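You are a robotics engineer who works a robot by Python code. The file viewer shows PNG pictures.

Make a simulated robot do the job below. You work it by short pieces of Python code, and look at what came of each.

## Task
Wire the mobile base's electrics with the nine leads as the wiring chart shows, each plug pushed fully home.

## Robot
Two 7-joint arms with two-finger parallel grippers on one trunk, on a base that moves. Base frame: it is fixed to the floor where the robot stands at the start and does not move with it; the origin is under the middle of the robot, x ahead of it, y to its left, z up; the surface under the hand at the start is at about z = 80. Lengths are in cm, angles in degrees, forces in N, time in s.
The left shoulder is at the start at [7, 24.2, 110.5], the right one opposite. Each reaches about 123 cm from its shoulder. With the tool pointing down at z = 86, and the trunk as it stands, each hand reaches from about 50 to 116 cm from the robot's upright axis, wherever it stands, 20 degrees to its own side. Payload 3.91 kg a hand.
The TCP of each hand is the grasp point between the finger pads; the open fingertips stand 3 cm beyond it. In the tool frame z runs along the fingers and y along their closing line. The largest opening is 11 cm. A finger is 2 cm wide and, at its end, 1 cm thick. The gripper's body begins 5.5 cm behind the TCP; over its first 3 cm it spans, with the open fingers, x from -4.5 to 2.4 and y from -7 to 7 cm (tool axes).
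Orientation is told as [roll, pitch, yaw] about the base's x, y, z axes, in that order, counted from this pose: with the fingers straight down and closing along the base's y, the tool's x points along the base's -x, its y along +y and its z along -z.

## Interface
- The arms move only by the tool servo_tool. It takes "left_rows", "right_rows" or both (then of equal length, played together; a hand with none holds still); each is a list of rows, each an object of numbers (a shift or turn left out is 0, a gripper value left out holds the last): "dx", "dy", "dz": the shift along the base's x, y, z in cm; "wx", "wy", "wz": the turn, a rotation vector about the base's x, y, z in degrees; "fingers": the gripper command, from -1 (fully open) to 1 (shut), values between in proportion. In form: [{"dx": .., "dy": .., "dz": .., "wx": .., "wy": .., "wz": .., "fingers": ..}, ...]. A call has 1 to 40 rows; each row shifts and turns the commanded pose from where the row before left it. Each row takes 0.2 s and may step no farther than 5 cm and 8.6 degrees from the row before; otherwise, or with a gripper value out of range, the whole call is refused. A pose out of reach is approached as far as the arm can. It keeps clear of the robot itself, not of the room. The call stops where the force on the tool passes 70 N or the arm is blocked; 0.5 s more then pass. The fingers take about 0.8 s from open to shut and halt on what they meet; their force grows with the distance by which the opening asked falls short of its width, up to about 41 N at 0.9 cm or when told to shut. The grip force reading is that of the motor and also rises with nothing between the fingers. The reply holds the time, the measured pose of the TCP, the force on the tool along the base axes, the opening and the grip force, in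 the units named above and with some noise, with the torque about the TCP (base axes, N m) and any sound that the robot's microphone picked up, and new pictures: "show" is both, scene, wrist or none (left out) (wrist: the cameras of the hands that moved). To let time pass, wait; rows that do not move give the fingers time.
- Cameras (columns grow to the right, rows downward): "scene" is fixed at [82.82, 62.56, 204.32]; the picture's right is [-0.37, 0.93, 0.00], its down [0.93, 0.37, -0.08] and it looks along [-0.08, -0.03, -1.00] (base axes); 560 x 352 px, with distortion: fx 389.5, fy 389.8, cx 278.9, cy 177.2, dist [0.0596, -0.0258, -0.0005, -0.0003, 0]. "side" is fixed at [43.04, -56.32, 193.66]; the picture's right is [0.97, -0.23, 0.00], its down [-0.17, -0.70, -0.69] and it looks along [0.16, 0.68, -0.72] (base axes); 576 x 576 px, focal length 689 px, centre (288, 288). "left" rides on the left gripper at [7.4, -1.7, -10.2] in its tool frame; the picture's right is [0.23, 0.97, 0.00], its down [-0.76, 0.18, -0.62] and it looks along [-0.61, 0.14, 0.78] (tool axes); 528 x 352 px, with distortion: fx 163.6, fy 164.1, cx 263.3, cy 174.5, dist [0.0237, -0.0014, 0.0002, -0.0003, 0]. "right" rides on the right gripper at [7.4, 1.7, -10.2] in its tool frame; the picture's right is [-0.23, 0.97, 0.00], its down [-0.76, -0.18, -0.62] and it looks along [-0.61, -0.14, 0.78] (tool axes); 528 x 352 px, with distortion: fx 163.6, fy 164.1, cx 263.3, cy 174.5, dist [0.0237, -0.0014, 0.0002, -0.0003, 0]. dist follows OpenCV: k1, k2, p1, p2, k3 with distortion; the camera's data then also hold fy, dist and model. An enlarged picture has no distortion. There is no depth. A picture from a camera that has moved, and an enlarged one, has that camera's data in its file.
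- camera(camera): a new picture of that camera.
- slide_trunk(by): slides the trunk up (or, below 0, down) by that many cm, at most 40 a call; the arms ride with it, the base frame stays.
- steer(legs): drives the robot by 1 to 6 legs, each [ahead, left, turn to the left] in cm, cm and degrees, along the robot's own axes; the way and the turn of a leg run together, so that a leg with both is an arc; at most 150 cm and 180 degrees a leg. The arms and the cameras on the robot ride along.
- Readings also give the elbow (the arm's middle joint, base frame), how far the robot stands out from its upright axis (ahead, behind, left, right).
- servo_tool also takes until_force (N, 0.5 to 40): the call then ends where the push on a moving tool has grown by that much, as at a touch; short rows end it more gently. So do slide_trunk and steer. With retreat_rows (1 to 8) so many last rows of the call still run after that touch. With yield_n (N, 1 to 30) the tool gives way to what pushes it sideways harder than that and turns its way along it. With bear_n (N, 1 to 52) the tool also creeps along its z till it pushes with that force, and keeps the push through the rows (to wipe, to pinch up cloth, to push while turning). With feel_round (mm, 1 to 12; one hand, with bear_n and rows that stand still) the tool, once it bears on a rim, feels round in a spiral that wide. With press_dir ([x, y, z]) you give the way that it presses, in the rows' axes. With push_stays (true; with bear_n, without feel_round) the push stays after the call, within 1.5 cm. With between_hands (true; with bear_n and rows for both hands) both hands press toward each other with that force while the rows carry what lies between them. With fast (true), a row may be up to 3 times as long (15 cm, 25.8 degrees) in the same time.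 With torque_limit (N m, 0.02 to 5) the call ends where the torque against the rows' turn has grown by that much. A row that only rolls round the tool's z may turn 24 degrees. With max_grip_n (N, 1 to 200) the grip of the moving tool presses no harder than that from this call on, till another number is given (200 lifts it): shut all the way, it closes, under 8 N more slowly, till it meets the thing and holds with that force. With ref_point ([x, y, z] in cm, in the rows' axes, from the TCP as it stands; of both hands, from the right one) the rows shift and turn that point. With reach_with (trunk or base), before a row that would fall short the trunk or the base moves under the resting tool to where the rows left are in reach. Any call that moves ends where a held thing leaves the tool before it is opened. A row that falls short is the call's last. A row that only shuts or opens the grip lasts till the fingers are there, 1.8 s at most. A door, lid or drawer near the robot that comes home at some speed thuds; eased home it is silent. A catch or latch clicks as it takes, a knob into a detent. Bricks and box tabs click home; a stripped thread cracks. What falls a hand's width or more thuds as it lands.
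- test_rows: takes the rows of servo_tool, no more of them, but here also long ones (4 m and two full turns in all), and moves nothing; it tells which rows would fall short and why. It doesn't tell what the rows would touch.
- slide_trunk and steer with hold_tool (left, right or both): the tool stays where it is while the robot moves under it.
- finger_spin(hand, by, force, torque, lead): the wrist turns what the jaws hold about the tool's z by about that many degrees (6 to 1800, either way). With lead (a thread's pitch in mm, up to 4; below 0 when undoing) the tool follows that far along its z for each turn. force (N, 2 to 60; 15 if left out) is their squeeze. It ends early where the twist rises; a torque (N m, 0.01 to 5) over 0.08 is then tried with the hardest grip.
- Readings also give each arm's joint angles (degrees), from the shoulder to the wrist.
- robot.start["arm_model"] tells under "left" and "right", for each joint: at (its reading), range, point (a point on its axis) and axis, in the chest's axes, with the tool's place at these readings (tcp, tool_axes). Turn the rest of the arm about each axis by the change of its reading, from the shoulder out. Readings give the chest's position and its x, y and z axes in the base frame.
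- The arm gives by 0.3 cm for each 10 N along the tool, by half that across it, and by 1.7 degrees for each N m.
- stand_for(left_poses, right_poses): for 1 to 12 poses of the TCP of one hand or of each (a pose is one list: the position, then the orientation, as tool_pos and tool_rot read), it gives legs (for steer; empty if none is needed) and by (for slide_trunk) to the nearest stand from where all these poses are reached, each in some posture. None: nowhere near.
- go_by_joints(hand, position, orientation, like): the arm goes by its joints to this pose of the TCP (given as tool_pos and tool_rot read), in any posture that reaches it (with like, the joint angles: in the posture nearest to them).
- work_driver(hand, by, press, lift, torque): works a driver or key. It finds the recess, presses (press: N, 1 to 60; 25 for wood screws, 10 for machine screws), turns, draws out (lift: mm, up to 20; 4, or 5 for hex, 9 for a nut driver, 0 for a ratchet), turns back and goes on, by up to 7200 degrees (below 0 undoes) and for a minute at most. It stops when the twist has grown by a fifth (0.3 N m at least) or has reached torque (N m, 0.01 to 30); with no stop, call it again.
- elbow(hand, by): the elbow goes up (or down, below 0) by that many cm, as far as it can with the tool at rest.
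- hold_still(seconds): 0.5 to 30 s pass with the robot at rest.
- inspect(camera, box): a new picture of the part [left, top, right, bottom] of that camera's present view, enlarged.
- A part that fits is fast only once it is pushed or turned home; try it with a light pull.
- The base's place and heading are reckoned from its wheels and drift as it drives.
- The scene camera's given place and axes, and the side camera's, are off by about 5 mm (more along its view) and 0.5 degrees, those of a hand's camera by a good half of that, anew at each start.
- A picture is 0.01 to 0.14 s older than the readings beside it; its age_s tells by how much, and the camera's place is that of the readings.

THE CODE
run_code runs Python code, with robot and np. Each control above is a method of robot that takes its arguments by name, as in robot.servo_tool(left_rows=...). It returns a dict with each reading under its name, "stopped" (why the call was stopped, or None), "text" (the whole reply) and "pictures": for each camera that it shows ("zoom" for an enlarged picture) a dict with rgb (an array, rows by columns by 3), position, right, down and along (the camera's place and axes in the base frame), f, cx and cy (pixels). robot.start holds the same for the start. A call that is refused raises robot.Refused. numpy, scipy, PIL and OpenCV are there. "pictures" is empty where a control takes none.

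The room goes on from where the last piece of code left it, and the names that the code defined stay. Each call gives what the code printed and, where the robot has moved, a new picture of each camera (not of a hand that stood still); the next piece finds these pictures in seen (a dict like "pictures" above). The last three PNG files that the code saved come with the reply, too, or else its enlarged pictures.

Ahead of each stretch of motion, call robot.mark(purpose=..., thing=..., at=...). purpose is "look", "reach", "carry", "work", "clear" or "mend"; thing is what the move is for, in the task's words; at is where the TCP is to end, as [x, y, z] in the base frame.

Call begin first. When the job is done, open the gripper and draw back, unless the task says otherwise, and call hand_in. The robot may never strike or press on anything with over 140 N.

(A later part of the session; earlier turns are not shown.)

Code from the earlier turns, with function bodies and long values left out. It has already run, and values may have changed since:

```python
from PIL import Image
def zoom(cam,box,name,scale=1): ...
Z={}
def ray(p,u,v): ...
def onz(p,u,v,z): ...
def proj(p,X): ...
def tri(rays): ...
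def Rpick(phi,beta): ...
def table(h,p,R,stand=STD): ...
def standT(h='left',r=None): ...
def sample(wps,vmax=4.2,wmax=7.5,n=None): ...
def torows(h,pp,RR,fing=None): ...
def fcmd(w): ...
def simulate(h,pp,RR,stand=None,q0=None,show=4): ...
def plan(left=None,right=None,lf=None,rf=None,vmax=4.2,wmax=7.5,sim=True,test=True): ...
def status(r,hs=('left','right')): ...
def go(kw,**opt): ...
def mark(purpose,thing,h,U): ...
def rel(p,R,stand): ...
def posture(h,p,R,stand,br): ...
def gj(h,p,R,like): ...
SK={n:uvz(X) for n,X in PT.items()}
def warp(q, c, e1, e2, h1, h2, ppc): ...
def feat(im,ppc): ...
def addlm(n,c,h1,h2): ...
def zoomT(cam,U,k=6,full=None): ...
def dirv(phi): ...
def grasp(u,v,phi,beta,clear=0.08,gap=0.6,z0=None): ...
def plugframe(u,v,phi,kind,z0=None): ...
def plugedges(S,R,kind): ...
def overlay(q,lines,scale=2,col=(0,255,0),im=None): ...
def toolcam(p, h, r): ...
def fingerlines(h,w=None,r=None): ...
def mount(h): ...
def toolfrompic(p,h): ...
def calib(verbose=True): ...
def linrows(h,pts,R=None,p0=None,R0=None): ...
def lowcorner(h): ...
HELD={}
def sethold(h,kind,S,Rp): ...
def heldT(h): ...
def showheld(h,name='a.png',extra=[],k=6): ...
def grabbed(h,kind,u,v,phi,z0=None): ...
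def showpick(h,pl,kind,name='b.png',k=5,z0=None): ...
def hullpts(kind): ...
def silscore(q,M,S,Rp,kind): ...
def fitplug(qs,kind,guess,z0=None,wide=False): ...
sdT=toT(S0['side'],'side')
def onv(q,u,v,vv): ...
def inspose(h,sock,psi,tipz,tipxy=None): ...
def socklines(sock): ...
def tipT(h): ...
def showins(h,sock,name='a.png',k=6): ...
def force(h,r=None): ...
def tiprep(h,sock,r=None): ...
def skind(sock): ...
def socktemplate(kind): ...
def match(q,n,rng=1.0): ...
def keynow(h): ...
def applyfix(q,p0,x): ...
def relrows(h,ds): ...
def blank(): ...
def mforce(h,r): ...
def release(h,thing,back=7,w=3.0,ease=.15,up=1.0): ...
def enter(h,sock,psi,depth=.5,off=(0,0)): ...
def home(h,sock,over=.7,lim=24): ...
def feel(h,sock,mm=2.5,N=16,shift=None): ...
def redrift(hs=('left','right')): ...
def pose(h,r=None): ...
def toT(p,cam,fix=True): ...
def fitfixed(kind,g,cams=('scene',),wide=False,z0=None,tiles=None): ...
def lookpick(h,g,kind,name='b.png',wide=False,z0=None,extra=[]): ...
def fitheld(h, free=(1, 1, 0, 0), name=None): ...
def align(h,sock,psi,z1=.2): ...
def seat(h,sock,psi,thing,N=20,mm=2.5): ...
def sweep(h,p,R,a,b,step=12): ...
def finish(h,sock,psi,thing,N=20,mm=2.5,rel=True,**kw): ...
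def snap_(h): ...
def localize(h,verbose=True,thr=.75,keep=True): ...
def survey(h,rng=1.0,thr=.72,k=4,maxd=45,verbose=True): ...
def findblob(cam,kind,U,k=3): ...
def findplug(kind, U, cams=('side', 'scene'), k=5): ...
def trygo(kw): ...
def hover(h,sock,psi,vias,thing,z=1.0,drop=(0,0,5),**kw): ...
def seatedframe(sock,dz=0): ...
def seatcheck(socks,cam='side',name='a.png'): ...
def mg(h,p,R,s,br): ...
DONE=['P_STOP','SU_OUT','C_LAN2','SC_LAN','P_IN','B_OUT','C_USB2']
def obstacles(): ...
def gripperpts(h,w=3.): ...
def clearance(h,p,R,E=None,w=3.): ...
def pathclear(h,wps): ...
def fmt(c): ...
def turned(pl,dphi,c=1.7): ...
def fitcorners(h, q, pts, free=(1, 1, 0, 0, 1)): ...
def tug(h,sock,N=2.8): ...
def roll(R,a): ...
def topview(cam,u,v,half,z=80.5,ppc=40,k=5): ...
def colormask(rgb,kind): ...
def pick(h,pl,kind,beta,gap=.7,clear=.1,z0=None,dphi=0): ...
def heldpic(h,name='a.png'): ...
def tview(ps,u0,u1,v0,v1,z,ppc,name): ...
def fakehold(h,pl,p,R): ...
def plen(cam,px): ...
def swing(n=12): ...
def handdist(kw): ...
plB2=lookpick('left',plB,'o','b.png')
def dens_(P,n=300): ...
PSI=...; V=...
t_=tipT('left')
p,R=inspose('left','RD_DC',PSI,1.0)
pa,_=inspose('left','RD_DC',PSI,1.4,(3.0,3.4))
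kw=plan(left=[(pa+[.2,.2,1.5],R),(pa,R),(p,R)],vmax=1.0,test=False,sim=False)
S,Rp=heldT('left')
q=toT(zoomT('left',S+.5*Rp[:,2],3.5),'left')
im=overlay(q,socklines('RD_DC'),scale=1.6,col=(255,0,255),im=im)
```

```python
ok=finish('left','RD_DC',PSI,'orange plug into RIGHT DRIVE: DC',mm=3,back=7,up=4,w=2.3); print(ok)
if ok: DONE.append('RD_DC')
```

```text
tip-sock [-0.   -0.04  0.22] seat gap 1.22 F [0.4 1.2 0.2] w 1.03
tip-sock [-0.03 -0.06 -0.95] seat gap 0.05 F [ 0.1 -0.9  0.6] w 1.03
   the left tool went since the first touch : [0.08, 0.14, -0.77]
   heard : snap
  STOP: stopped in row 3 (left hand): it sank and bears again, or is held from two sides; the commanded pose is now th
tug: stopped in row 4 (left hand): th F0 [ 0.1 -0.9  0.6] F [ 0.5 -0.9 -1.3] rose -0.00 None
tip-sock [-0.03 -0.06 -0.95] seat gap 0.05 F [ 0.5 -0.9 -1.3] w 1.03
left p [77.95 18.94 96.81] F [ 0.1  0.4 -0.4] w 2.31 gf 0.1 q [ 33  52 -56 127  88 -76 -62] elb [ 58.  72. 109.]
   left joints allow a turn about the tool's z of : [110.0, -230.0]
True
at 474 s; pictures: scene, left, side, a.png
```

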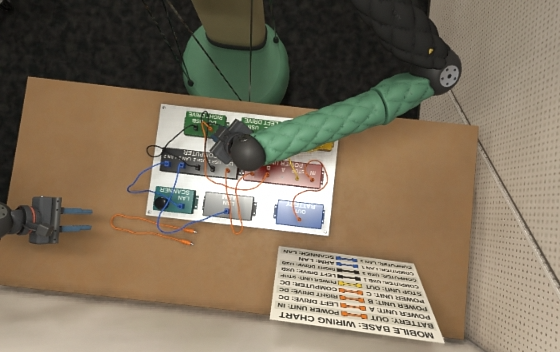

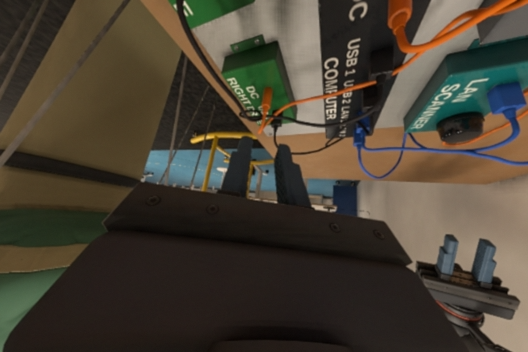

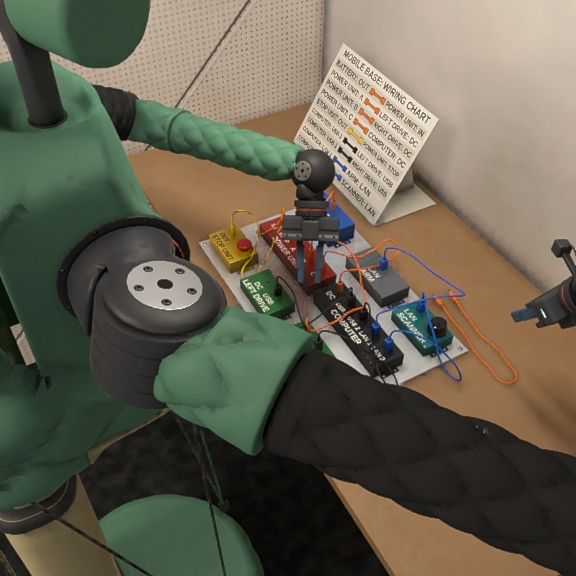

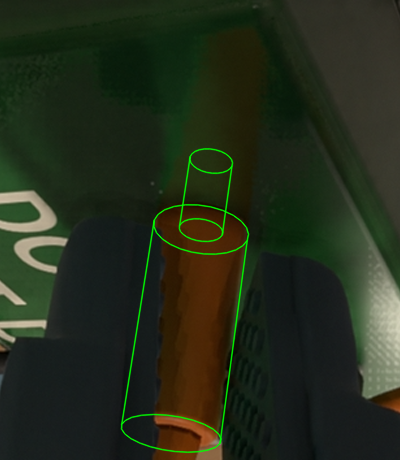

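```python
plF=fitfixed('o',(110.4,10.7,82),cams=('scene','side')); print(plF)
qs_=toT(zoomT('scene',np.array([105,4,86.]),5),'scene'); qd_=toT(zoomT('side',np.array([105,4,86.]),5),'side')
Mb=colormask(qs_['rgb'],'b')>.5; Md=colormask(qd_['rgb'],'b')>.5
G=np.stack(np.meshgrid(np.arange(102,111,.15),np.arange(-3,14,.15),np.arange(84,95,.15),indexing='ij'),-1).reshape(-1,3)
def inm(q,M):
    px=proj(q,G).round().astype(int); ok=(px[:,0]>=0)&(px[:,0]<M.shape[1])&(px[:,1]>=0)&(px[:,1]<M.shape[0]); o=np.zeros(len(G),bool); o[ok]=M[px[ok,1],px[ok,0]]; return o
BL=G[inm(qs_,Mb)&inm(qd_,Md)]
for v in range(-1,14,2):
    s=BL[(abs(BL[:,1]-v)<.5)]; 
    if len(s): print(v,np.unique((s[:,[0,2]]).round(0),axis=0).tolist())
for dp in (0,10,20):
    p,R=grasp(*turned(plF,dp),55,gap=.65); q0,E,m=posture('right',p,R,standT(),1); print(dp,p.round(1),q0.round(),E.round(),round(m),fmt(clearance('right',p,R,E,3.)))
    L=(BL-p)@R; print('  blue in tool frame: y',L[:,1].min().round(1),L[:,1].max().round(1), 'x',L[:,0].min().round(1),L[:,0].max().round(1),'z',L[:,2].min().round(1),L[:,2].max().round(1))
blank()
```

```text
(110.18, 10.63, 80.5)
3 [[102.0, 90.0], [102.0, 91.0], [103.0, 90.0], [103.0, 91.0], [103.0, 92.0], [103.0, 93.0], [104.0, 90.0], [104.0, 91.0], [104.0, 92.0], [105.0, 89.0], [105.0, 90.0], [105.0, 91.0], [106.0, 89.0], [106.0, 90.0], [107.0, 88.0], [107.0, 89.0]]
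5 [[107.0, 86.0], [107.0, 87.0], [107.0, 88.0]]
7 [[106.0, 84.0], [106.0, 85.0], [106.0, 88.0], [107.0, 85.0], [107.0, 88.0]]
9 [[105.0, 84.0], [105.0, 88.0], [105.0, 89.0], [106.0, 88.0], [106.0, 89.0]]
11 [[104.0, 89.0], [104.0, 90.0]]
13 [[103.0, 90.0], [103.0, 91.0]]
0 [109.6   7.   82.6] [ 58.  32. -90.  81. -62.  28. -66.] [ 76. -43. 113.] 55 body-SC 1.1, body-dome 1.2, lump-table 2.9, body-plate 3.2
  blue in tool frame: y -8.0 -1.8 x 1.3 10.3 z -10.0 0.1
10 [109.9   7.   82.6] [ 59.  30. -89.  76. -54.  38. -79.] [ 78. -42. 113.] 53 body-SC 2.4, lump-table 2.9, body-dome 3.0, body-plate 3.3
  blue in tool frame: y -8.0 -2.7 x 1.6 11.1 z -8.9 1.2
20 [110.3   7.   82.6] [ 60.  28. -89.  70. -50.  49. -89.] [ 79. -39. 113.] 51 lump-table 2.9, body-plate 3.8, body-table 3.8, body-SC 3.8
  blue in tool frame: y -8.9 -3.2 x 2.0 11.7 z -7.7 2.1
at 474 s; pictures: z.png
```

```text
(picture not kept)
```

```python
pR,RR_=grasp(*turned(plF,17),55,gap=.65); pre=pR-4*RR_[:,2]+[.3,0,1.3]
wr=[((111,-6,92),RR_),(pre,RR_)]
WL=[([86,34,105],Rpick(55,-20)),([100,66,105],Rpick(45,20))]
c1=pathclear('right',wr); c2=pathclear('left',WL)
kw=plan(left=WL,right=wr,rf=fcmd(2.8),lf=fcmd(2.8),test=False)
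if min(c1,c2)>3:
    mark('reach','last orange lead, first plug','right',pre); r=trygo(kw)
    plF2=lookpick('right',plF,'o','b.png')
```

```text
path clearance 5.3 body-dome at row 9/9
path clearance 10.3 finger-C_DC at row 1/15
  left 0 [ 33  51 -56 125  88 -78 -63] elb [ 57  71 108] m18 
  left 4 [ 42  59 -54 125  91 -86 -67] elb [ 58  76 117] m19 
  left 8 [ 50  68 -59 118  82 -89 -81] elb [ 55  80 124] m25 
  left 12 [ 55  74 -65 110  67 -84 -96] elb [ 52  82 129] m31 
  left 15 [  50   75  -59  106   59  -80 -103] elb [ 50  82 128] m35 
  right 0 [ 74  53 -91  99 -71  57 -60] elb [ 70 -58 128] m44 
  right 4 [ 66  48 -84  89 -61  56 -73] elb [ 72 -55 122] m54 
  right 8 [ 58  40 -78  80 -56  57 -82] elb [ 73 -50 116] m58 
  right 12 [ 58  34 -81  76 -56  52 -83] elb [ 76 -45 113] m57 
  right 15 [ 58  32 -83  75 -56  50 -83] elb [ 77 -43 113] m54 
rows 15
left p [100.11  65.72 104.91] F [ 0.4 -0.6  0.2] w 2.81 gf 0.0 q [  45   76  -54  108   58  -81 -102] elb [ 50.  83. 128.]
right p [110.98   3.54  86.23] F [-0.9  0.7 -0.7] w 2.76 gf 0.0 q [ 59  33 -85  78 -55  48 -82] elb [ 77. -44. 114.]
   left joints allow a turn about the tool's z of : [70.0, -360.0]
   right joints allow a turn about the tool's z of : [300.0, -90.0]
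plug (110.51, 10.6, 81.7) was (110.18, 10.63, 80.5)
at 479 s; pictures: scene, right, left, side, b.png
```

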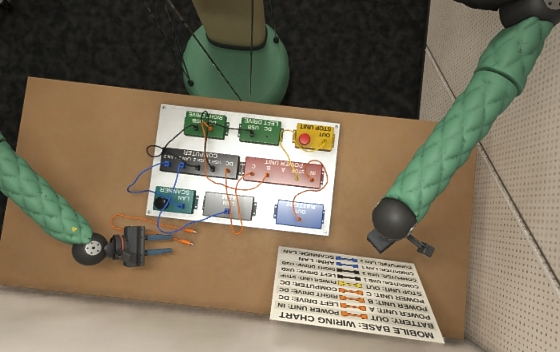

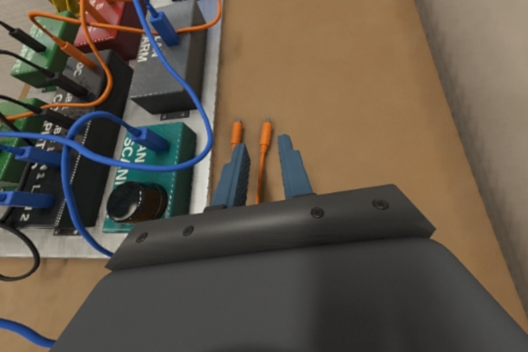

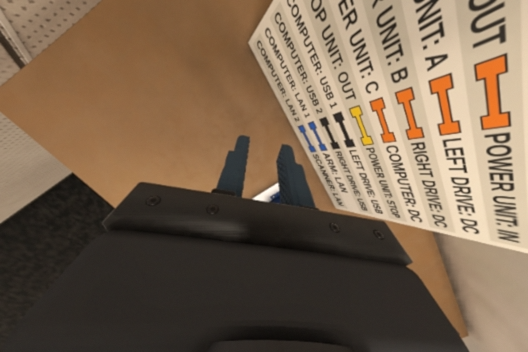

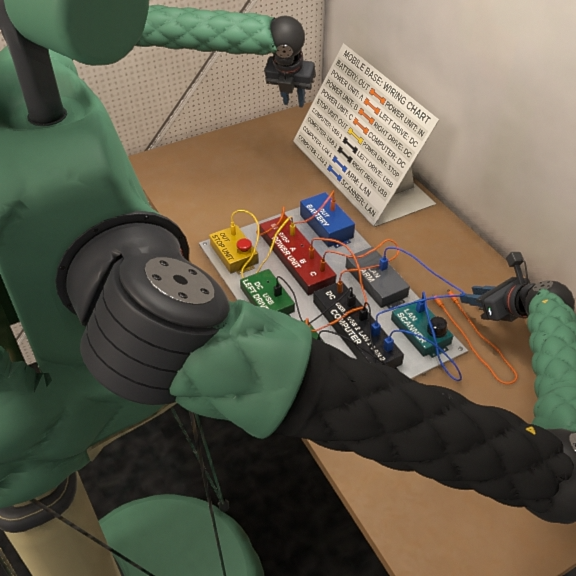

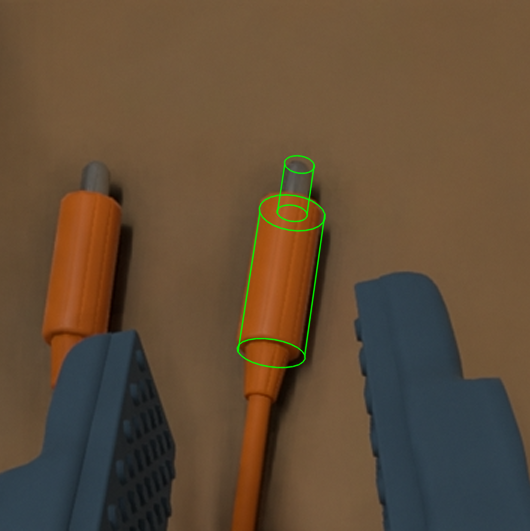

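```python
mark('reach','last orange lead, first plug','right',grasp(*turned(plF2,17),55)[0])
if pick('right',plF2,'o',55,gap=.65,dphi=17):
    fitheld('right'); qh=heldpic('right'); p0,R0=pose('right'); p,R=inspose('right','P_A',180,1.); print(fmt(clearance('right',p-[0,0,2.],R,w=2.3)))
    W1=[(p0+[2.5,-3,5],Rpick(99,52)),([115.5,-1,102],Rpick(104,24)),([116.5,-4,116],Rpick(110,-14)),([116,0,122],Rpick(118,-30))]
    V=[([114.5,20,122],Rpick(134,-35)),([112,38,122],Rpick(147,-35)),([104,40,121],Rpick(156,-35)),([96,38.5,112],Rpick(168,-35)),([89,37,101],Rpick(178,-35))]
    print(pathclear('right',W1+V+[(p+[0,0,5],R),(p,R)])); print(pathclear('right',W1)); kw=plan(right=W1+V+[(p+[0,0,5],R),(p,R)],vmax=3.5,test=False)
```

```text
pre [-0.08  0.1   0.4 ] [ 0.3 -0.4  0.5] plug moved [-0.03  0.22] 0.4
right p [110.62   6.96  82.66] F [-1.  -0.2  0.7] w 0.97 gf 41.6 q [ 57  29 -85  73 -56  49 -85] elb [ 78. -41. 112.]
   right joints allow a turn about the tool's z of : [300.0, -90.0]
err [ 0.05 -0.    0.02] corner [110.31   8.81  80.12]
held fit [ 0.621 -0.026  0.     0.   ]
finger-P_STOP 1.9, finger-P_B 1.9, finger-P 3.7, cam-button 4.9
path clearance 3.1 finger-P_STOP at row 36/36
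3.1306160187726486
path clearance 4.2 lump-table at row 1/16
4.2349081760681315
  right 0 [ 57  28 -85  70 -55  50 -86] elb [ 78 -39 111] m50 
  right 4 [ 66  32 -87  75 -61  55 -76] elb [ 80 -43 119] m54 
  right 8 [ 83  32 -96  82 -79  69 -58] elb [ 83 -43 132] m45 
  right 12 [  96   28 -104   86  -92   86  -52] elb [ 85 -40 142] m29 
  right 16 [ 105   18 -111   88 -101   93  -53] elb [ 87 -31 151] m21 
  right 20 [ 104    6 -109   83 -103   93  -57] elb [ 89 -20 150] m21 
  right 24 [ 101   -6 -106   72 -106   93  -63] elb [ 89  -9 147] m17 
  right 28 [  98  -10 -100   76 -112   94  -67] elb [ 88  -4 144] m12 
  right 32 [  92   -6 -102   92 -121   92  -66] elb [ 89  -8 139] m16 
  right 36 [  83   -5 -107  100 -133   89  -66] elb [ 89 -10 130] m18 
  right 40 [  73   -5 -110   99 -143   89  -65] elb [ 87  -9 121] m17 
  right 41 [  73   -5 -111   99 -143   88  -65] elb [ 87  -9 121] m17 
rows 41
at 481 s; pictures: scene, right, side, a.png
```

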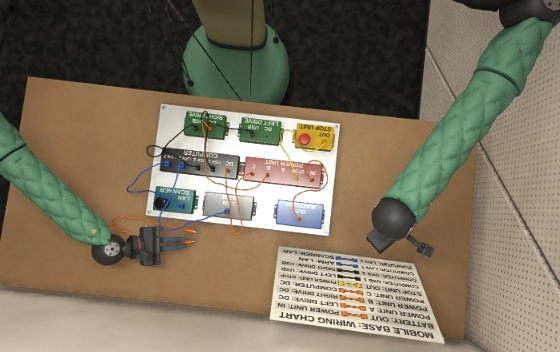

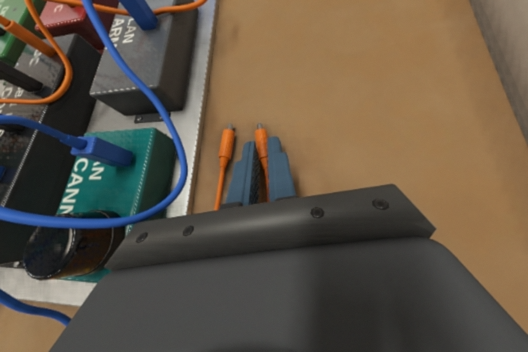

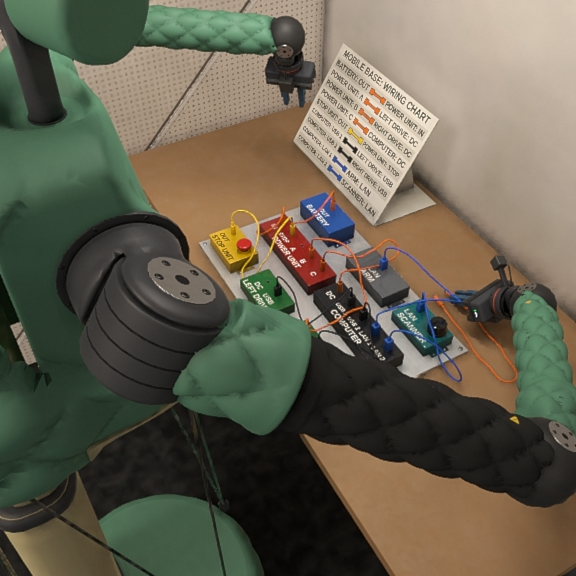

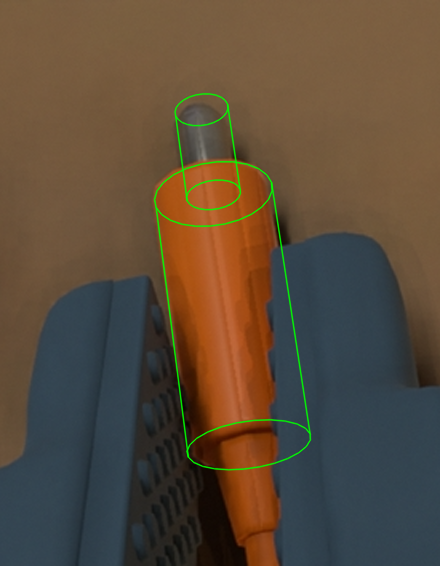

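```python
mark('carry','last orange lead, loose end drawn into the back lane','right',np.array(W1[-1][0],float))
trygo(plan(right=W1,vmax=2.6,test=False,sim=False))
Z['t']=zoom('right',[120,0,360,160],'a.png',1.3); Z['t']=zoom('side',[400,230,576,406],'b.png',1)
```

```text
rows 19
right p [ 1.1607e+02 -9.0000e-02  1.2199e+02] F [-0.4 -0.7 -0.1] w 0.97 gf 41.2 q [ 108   21 -114   91  -97   91  -51] elb [ 86. -34. 152.]
   right joints allow a turn about the tool's z of : [230.0, -120.0]
at 486 s; pictures: scene, right, side, a.png, b.png
```

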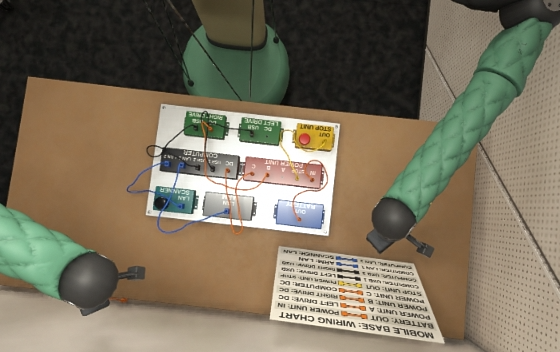

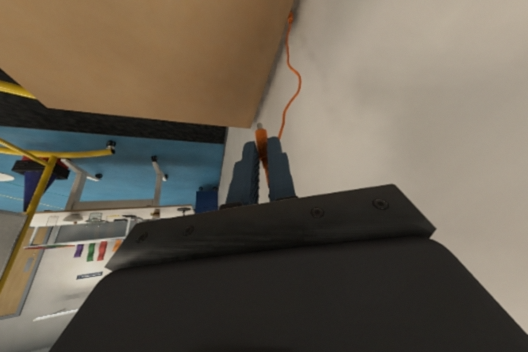

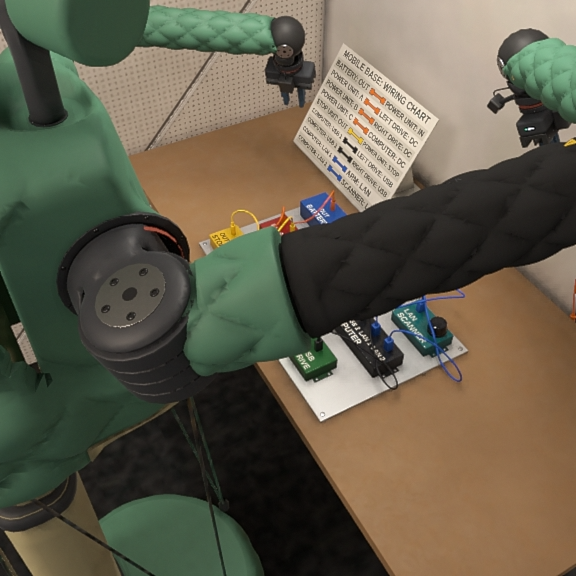

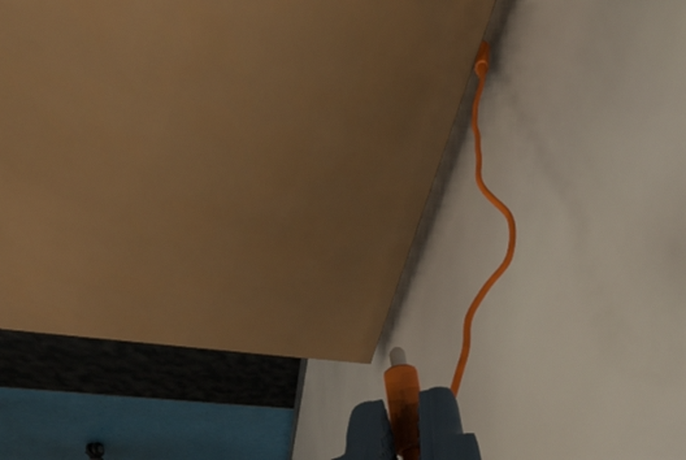

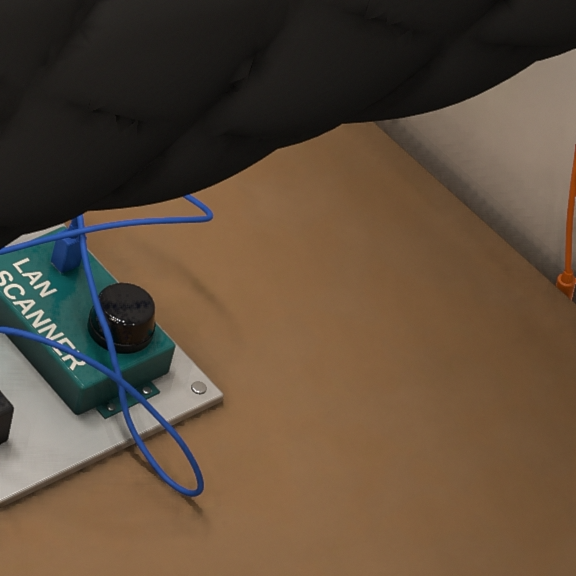

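```python
q1=zoom('right',[262,0,322,40],'a.png',1.4); q2=zoom('side',[536,296,576,336],'b.png',1); q3=zoom('scene',[95,275,155,325],'c.png',1.3)
rt_=toT(seen['right'],'right'); sd_=toT(seen['side'],'side')
print(tri([ray(rt_,289.5,19),ray(sd_,573,318)]), onz(sd_,575,322,80), onz(rt_,290,15,80))
```

```text
(array([129.86045199,  -7.70250722,  79.47971577]), [0.04722447817819953, 0.04722447817813115]) [128.97663517  -9.04415969  80.        ] [129.42508826  -6.7849239   80.        ]
at 486 s; pictures: a.png, b.png, c.png
```

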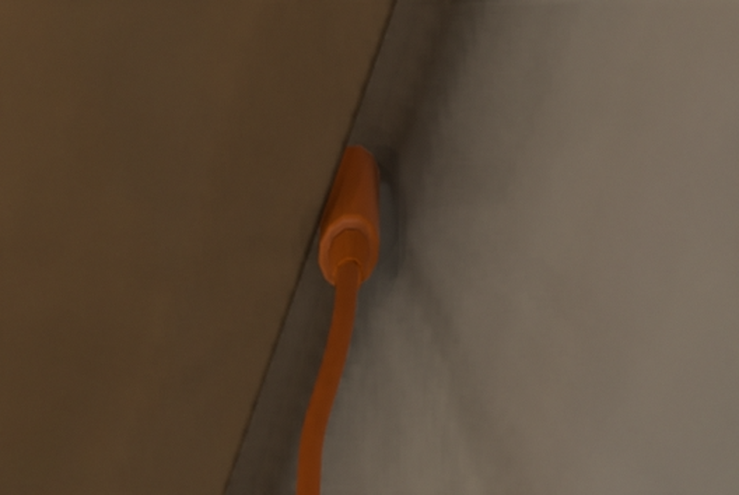

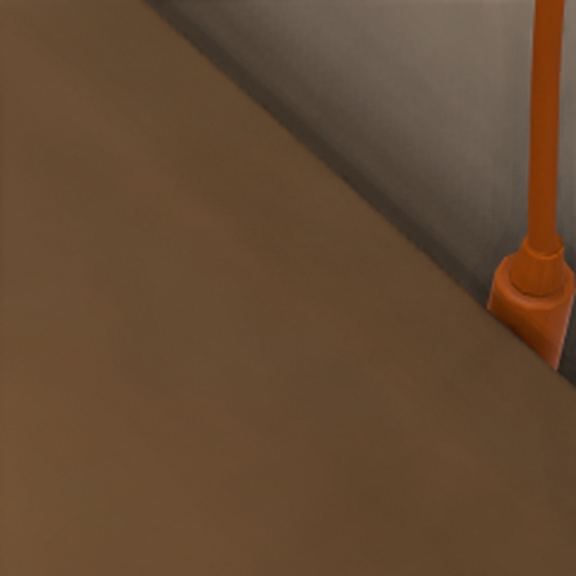

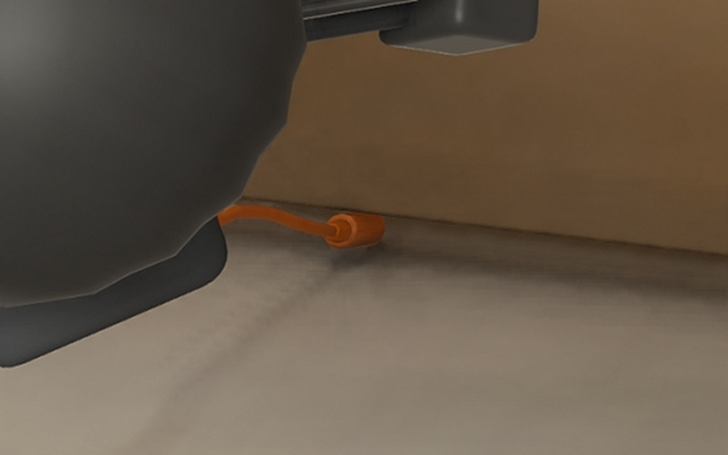

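```python
p0,R0=pose('right'); A_=np.array([115.5,2,127.2]); B_=np.array([111.5,9,122.6])
mark('mend','loose plug of the last orange lead, lifted out from behind the table edge','right',B_)
pp=[p0]+[p0+(A_-p0)*f for f in(.12,.28,.46,.64,.82,1.)]+[A_+(B_-A_)*np.array(f) for f in((.15,.1,0),(.4,.25,.25),(.65,.45,.65),(.85,.65,.9),(.95,.85,1),(1,1,1))]
RRs=[R0]+[Rpick(118+8*i/12,-30-5*i/12) for i in range(1,13)]
kw={'right_rows':torows('right',np.array(pp),np.array(RRs))}
r=trygo(kw)
Z['t']=zoom('right',[120,0,360,160],'a.png',1.3); Z['t']=zoom('side',[400,200,576,376],'b.png',1)
```

```text
right p [111.45   9.18 122.57] F [ 0.2  1.4 -0.4] w 0.97 gf 41.4 q [ 109   14 -114   95  -99   93  -48] elb [ 87. -27. 154.]
   right joints allow a turn about the tool's z of : [230.0, -120.0]
at 490 s; pictures: scene, right, side, a.png, b.png
```

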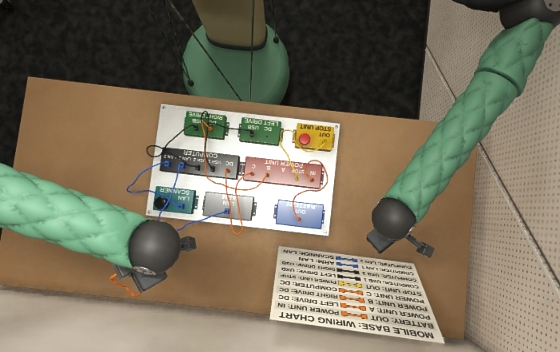

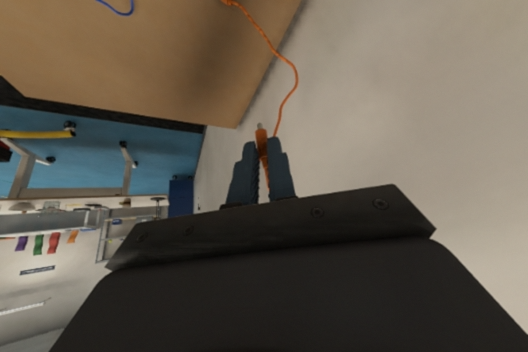

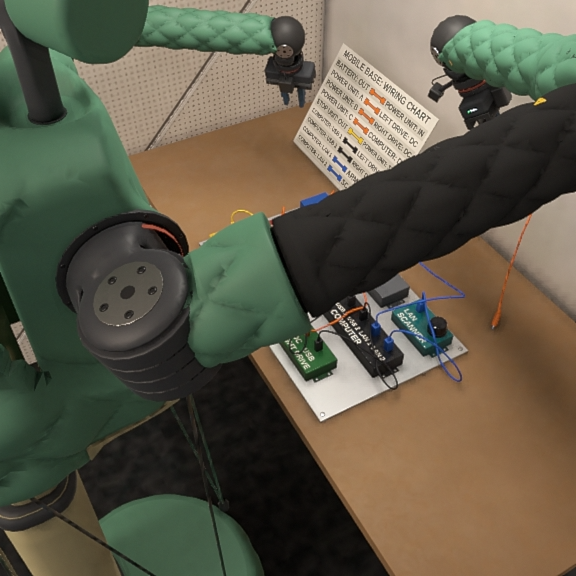

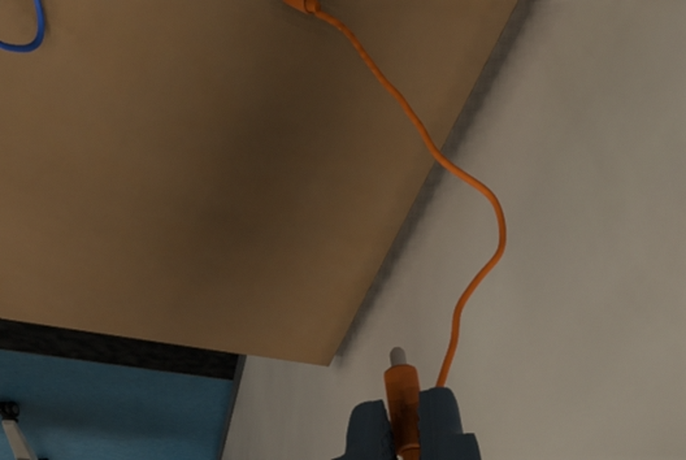

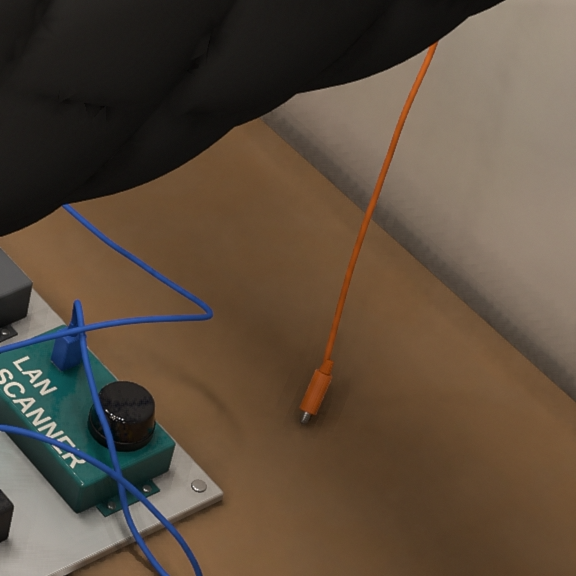

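```python
print(onz(sdT,493,328.5,80.2))
V=[([112,22,121],Rpick(136,-35)),([110.5,37,121],Rpick(147,-35)),([103,39.5,120],Rpick(156,-35)),([96,38.5,111],Rpick(168,-35)),([89,37,101],Rpick(178,-35))]
p,R=inspose('right','P_A',180,1.); pathclear('right',V+[(p+[0,0,5],R),(p,R)])
hover('right','P_A',180,V,'orange plug into POWER UNIT: A',drop=(0,0,5),vmax=2.1,sim=False)
a=topview('scene',108,27,19,ppc=18,k=3); Image.fromarray(a).save('a.png')
```

```text
[111.96507742  -1.98653794  80.2       ]
path clearance 3.1 finger-P_STOP at row 20/20
rows 37
right p [84.59 37.03 90.54] F [-0.3 -0.1 -0.4] w 1.01 gf 40.9 q [  86  -11 -122  101 -134   80  -52] elb [ 89.  -4. 132.]
   right joints allow a turn about the tool's z of : [250.0, -130.0]
loc right [-0.14 -0.18 -0.25  0.07 -0.08  0.08] C_DC.t:0.4 C_USB1.t:0.4 P_A.t:0.2 P_B.t:0.4 P_C.t:0.6 P_IN.t:0.5 P_STOP.t:0.1
tip-sock [-0.15 -0.13  0.82] seat gap 1.82 F [-0.3 -0.1 -0.4] w 1.01
at 498 s; pictures: scene, right, side, c.png, a.png
```

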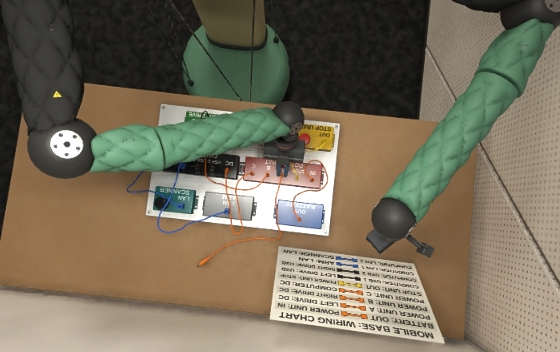

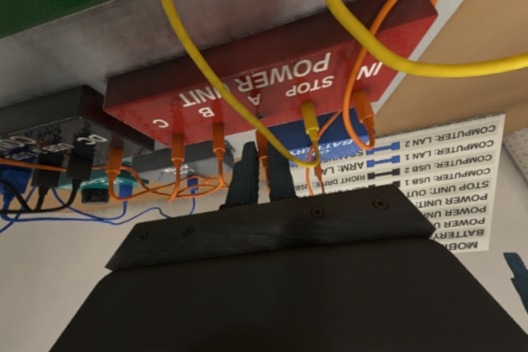

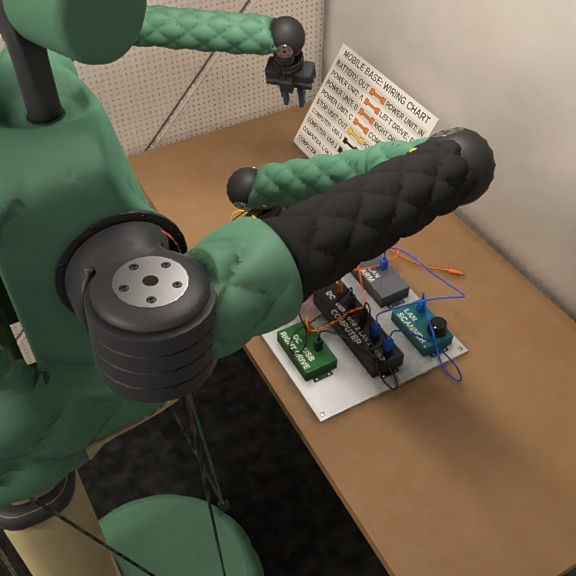

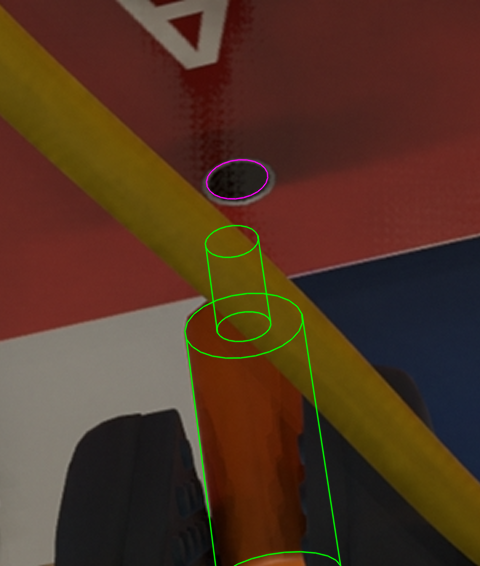

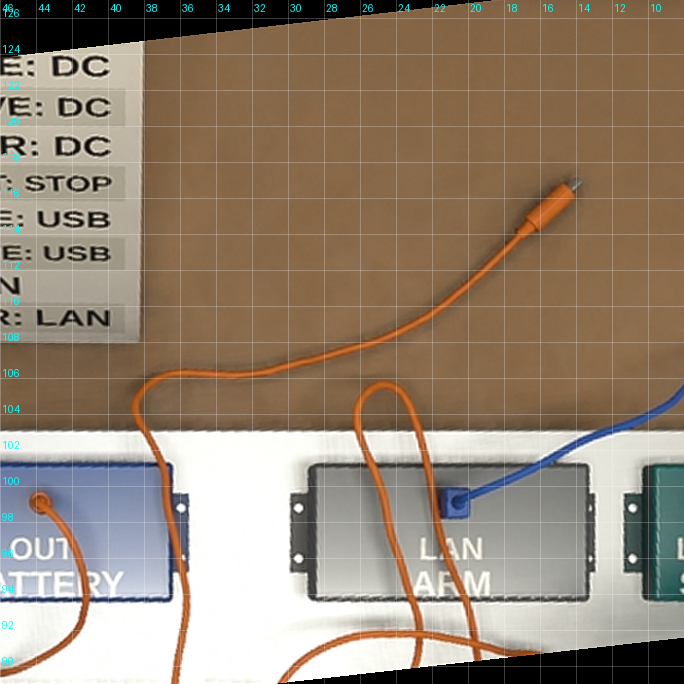

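```python
ok=finish('right','P_A',180,'orange plug into POWER UNIT: A',mm=3,back=5,up=6,w=2.3); print(ok)
if ok: DONE.append('P_A')
plG=findplug('o',(115.5,15.5),cams=('scene','side'))
```

```text
tip-sock [ 0.03 -0.03  0.25] seat gap 1.25 F [ 0.3 -0.6 -0.5] w 1.01
tip-sock [ 0.25 -0.   -1.03] seat gap -0.03 F [-1.6  0.6  1.5] w 0.98
   the right tool went since the first touch : [-0.05, 0.01, -0.78]
   heard : snap
  STOP: stopped in row 3 (right hand): it sank and bears again, or is held from two sides; the commanded pose is now t
tug: stopped in row 5 (right hand): t F0 [-1.6  0.6  1.5] F [-1.  -1.  -1.3] rose 0.00 None
tip-sock [ 0.26 -0.   -1.03] seat gap -0.03 F [-1.  -1.  -1.3] w 0.98
right p [81.57 37.21 98.59] F [-0.5  0.2 -0.1] w 2.29 gf 0.0 q [  91  -12 -118  108 -130   86  -50] elb [ 89.  -4. 137.]
   right joints allow a turn about the tool's z of : [250.0, -130.0]
True
found (116.28, 14.42, 312.8)
at 506 s; pictures: scene, right, side, a.png, b.png
```

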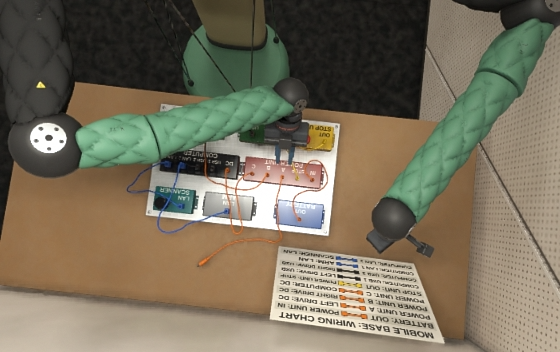

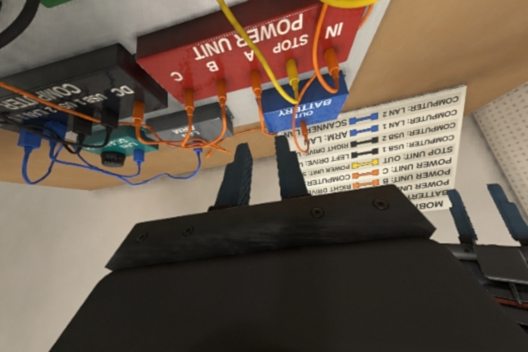

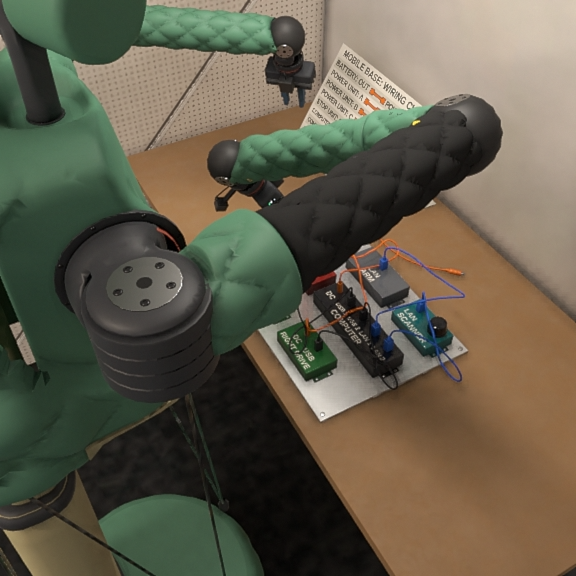

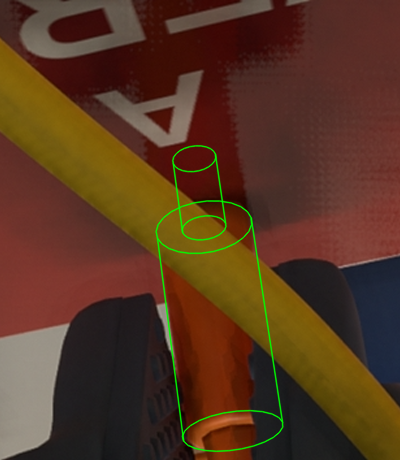

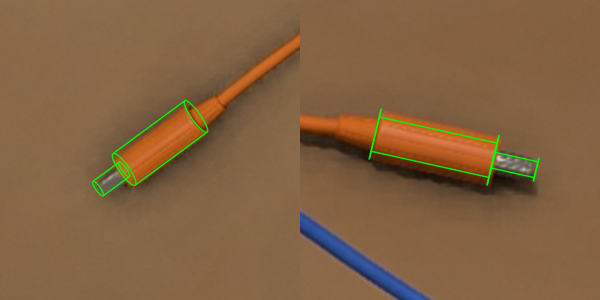

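```python
seatcheck(['C_DC','P_C','P_B','P_A','P_STOP','P_IN'],'right','a.png')
for dp in (0,-10,-18):
    pL,RL=grasp(*turned(plG,dp),55,gap=.65); print(dp,pL.round(1),table('left',pL,RL,standT()).split('|')[1]); q0,E,m=posture('left',pL,RL,standT(),0); print('   ',fmt(clearance('left',pL,RL,np.array([70,62,110.]),2.8)))
pL,RL=grasp(*turned(plG,-10),55,gap=.65)
wl=[((104,42,107),Rpick(0,35)),((113,20,96),RL),(pL+[0,0,3.5],RL)]
wr=[((86,10,107),Rpick(145,-15)),((88,-24,104),Rpick(95,15))]
pathclear('left',wl); pathclear('right',wr)
kw=plan(left=wl,right=wr,lf=fcmd(2.8),rf=fcmd(3.0)); print(handdist(kw))
```

```text
0 [113.8  17.1  82.6]  m 42 sw 100 [56..132 n15] [  66   39 -104   87   21   -9 -126] 
    body-ARM 2.4, body-ARM_LAN 2.4, lump-table 2.9, lump-ARM 3.2
-10 [114.1  17.3  82.6]  m 38 sw 104 [56..132 n20] [  69   38 -108   84  123   -5  129] 
    lump-table 2.9, body-ARM 3.0, forearm-B_OUT 3.5, body-ARM_LAN 3.5
-18 [114.3  17.5  82.6]  m 49 sw  88 [52..136 n19] [ 57  39 -87  81 114 -22 123] 
    lump-table 2.9, forearm-B_OUT 3.0, body-table 3.8, body-ARM 3.8
path clearance 4.3 body-ARM_LAN at row 20/20
path clearance 11.7 finger-P_A at row 1/18
  left 0 [  46   74  -54  106   58  -81 -104] elb [ 50  82 127] m34 
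  left 4 [  47   69  -55  115   50  -78 -113] elb [ 53  81 124] m28 
  left 8 [  44   60  -52  118   43  -71 -133] elb [ 58  76 118] m26 
  left 12 [  49   56  -61  112   51  -49 -156] elb [ 62  74 117] m16 
  left 16 [  94   41 -130   97   64    3 -156] elb [ 79  64 138] m15 
  left 20 [  81   36 -123   87   63    4 -161] elb [ 81  60 129] m10 
  right 0 [  87  -10 -115  106 -133   88  -54] elb [ 89  -5 133] m13 
  right 4 [  87    3 -108  114 -124   93  -51] elb [ 90 -17 133] m22 
  right 8 [  90   19 -105  122 -111   90  -44] elb [ 88 -32 136] m22 
  right 12 [  90   38 -105  126 -103   83  -41] elb [ 81 -48 137] m18 
  right 16 [  89   58 -105  126  -96   72  -41] elb [ 68 -61 136] m17 
  right 20 [  85   70 -103  124  -91   65  -43] elb [ 58 -67 135] m20 
rows 20
test: every row is in reach
[35. 34. 33. 31. 29. 27. 27. 27. 28. 30. 32. 36. 38. 39. 41. 43. 44. 47.
 49. 51. 52.]
at 506 s; pictures: scene, side, a.png
```

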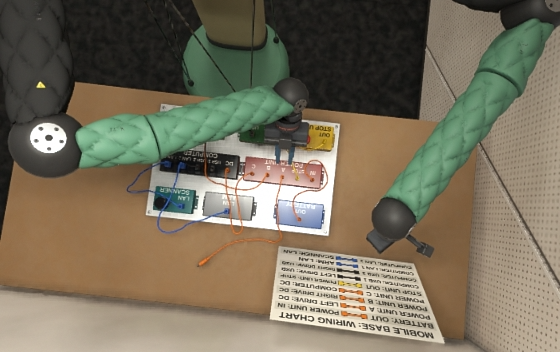

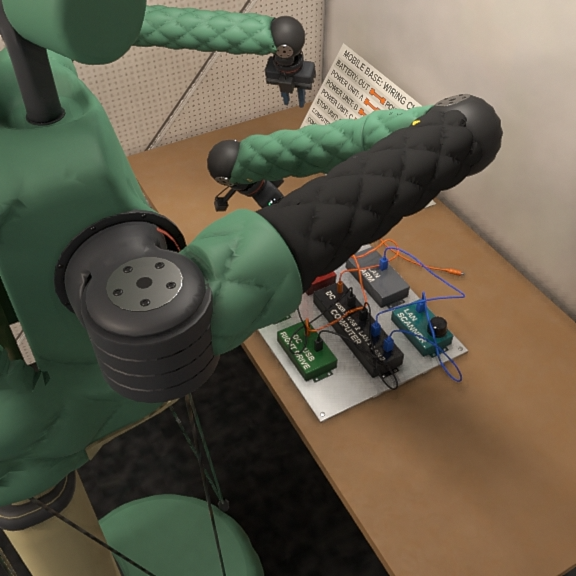

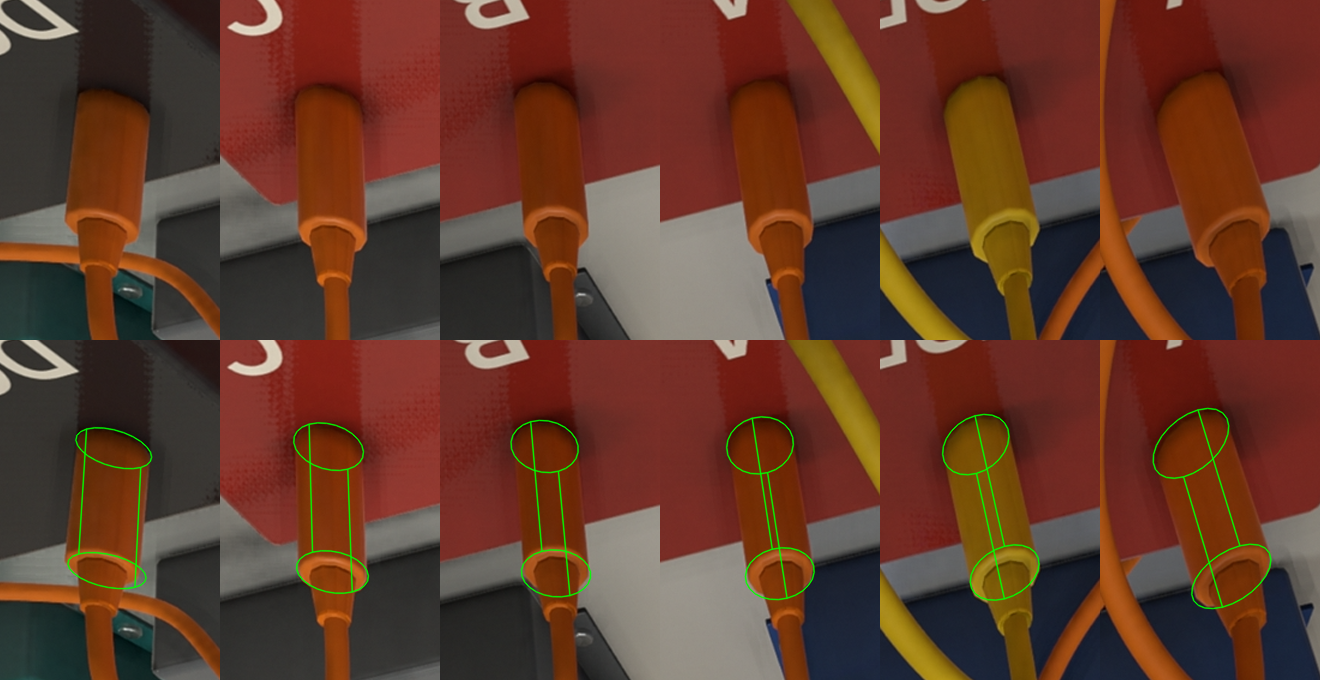

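```python
for be,dp in ((55,0),(52,0),(50,0),(50,6),(47,0)):
    pL,RL=grasp(*turned(plG,dp),be,gap=.65); print('==',be,dp,pL.round(1),fmt(clearance('left',pL,RL,np.array([72,62,114.]),2.8)))
    wl=[((104,42,107),Rpick(5,30)),((113,20,96),Rpick(plG[2]+dp,be-6)),(pL+[0,0,3.5],RL),(pL,RL)]
    pp,RR=sample([pose('left')]+[(np.array(a,float),b) for a,b in wl]); simulate('left',pp,RR,show=6)
    fakehold('left',turned(plG,dp),pL,RL)
    for psi in (58,66):
        p,R=inspose('left','LD_DC',psi,-1); print('   ',psi,fmt(clearance('left',p,R,None,2.3)))
    HELD.pop('left')
blank()
```

```text
== 55 0 [113.8  17.1  82.6] body-ARM 2.4, body-ARM_LAN 2.4, lump-table 2.9, lump-ARM 3.2
  left 0 [  46   74  -54  106   58  -81 -104] elb [ 50  82 127] m34 
  left 6 [  46   62  -52  116   48  -81 -121] elb [ 58  78 120] m27 
  left 12 [  51   52  -62  110   50  -57 -153] elb [ 65  71 116] m18 
  left 18 [  62   41  -94   90   43  -15 -152] elb [ 74  64 117] m20 
  left 20 [  59   40  -94   87   41  -12 -152] elb [ 74  63 115] m20 
    58 finger-LD 3.1, body-P_B 3.6, finger-LD_USB 4.2, cam-P_IN 4.2
    66 finger-LD 3.1, cam-SU_OUT 3.8, cam-button 4.2, body-P_A 4.2
== 52 0 [113.8  17.1  82.7] body-ARM_LAN 2.7, body-ARM 2.9, lump-table 3.5, lump-ARM 3.6
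  left 0 [  46   74  -54  106   58  -81 -104] elb [ 50  82 127] m34 
  left 6 [  47   62  -53  116   47  -80 -122] elb [ 58  77 120] m27 
  left 12 [  54   51  -67  108   53  -54 -157] elb [ 67  71 117] m14 
  left 18 [  65   40 -100   89   43  -14 -149] elb [ 75  63 118] m23 
  left 19 [  64   39 -100   88   42  -14 -149] elb [ 75  62 118] m23 
    58 finger-LD 3.0, body-P_B 3.3, cam-P_IN 3.6, body-button 4.0
    66 finger-LD 3.0, cam-SU_OUT 3.3, cam-button 3.6, body-P_A 3.8
== 50 0 [113.8  17.1  82.8] body-ARM_LAN 2.9, body-ARM 3.2, lump-table 3.8, lump-ARM 4.0
  left 0 [  46   74  -54  106   58  -81 -104] elb [ 50  82 127] m34 
  left 6 [  47   62  -53  117   47  -80 -122] elb [ 58  77 120] m27 
  left 12 [  54   50  -67  108   54  -56 -158] elb [ 67  71 117] m14 
  left 18 [  65   39 -100   89   47  -16 -153] elb [ 76  63 119] m19 
  left 19 [  64   39 -100   88   46  -16 -153] elb [ 76  62 118] m19 
    58 finger-LD 2.9, body-P_B 3.1, cam-P_IN 3.2, body-button 3.8
    66 finger-LD 2.9, cam-SU_OUT 3.0, cam-button 3.3, body-P_A 3.6
== 50 6 [113.7  16.9  82.8] body-ARM 3.0, body-ARM_LAN 3.2, lump-ARM 3.3, ring-ARM_LAN 3.4
  left 0 [  46   74  -54  106   58  -81 -104] elb [ 50  82 127] m34 
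  left 6 [  46   62  -52  116   48  -80 -121] elb [ 58  78 120] m27 
  left 12 [  52   49  -65  108   50  -57 -154] elb [ 67  70 116] m18 
  left 18 [  55   40  -85   90   39  -25 -151] elb [ 72  63 112] m20 
  left 19 [  54   39  -85   89   39  -25 -151] elb [ 72  62 112] m20 
    58 finger-LD 2.9, body-P_B 3.1, cam-P_IN 3.2, body-button 3.8
    66 finger-LD 2.9, cam-SU_OUT 3.0, cam-button 3.3, body-P_A 3.6
== 47 0 [113.9  17.   82.9] body-ARM_LAN 3.2, body-ARM 3.6, lump-table 4.3, lump-ARM 4.6
  left 0 [  46   74  -54  106   58  -81 -104] elb [ 50  82 127] m34 
  left 6 [  46   62  -53  117   47  -80 -122] elb [ 58  77 120] m27 
  left 12 [  53   49  -64  107   54  -59 -159] elb [ 67  70 116] m12 
  left 18 [  69   38 -105   89   49  -17 -151] elb [ 77  62 121] m21 
  left 19 [  68   38 -105   88   48  -17 -151] elb [ 77  62 120] m21 
    58 cam-P_IN 2.8, finger-LD 2.8, body-P_B 2.9, body-button 3.4
    66 cam-SU_OUT 2.6, cam-button 2.8, finger-LD 2.8, body-P_A 3.3
at 506 s; pictures: z.png
```

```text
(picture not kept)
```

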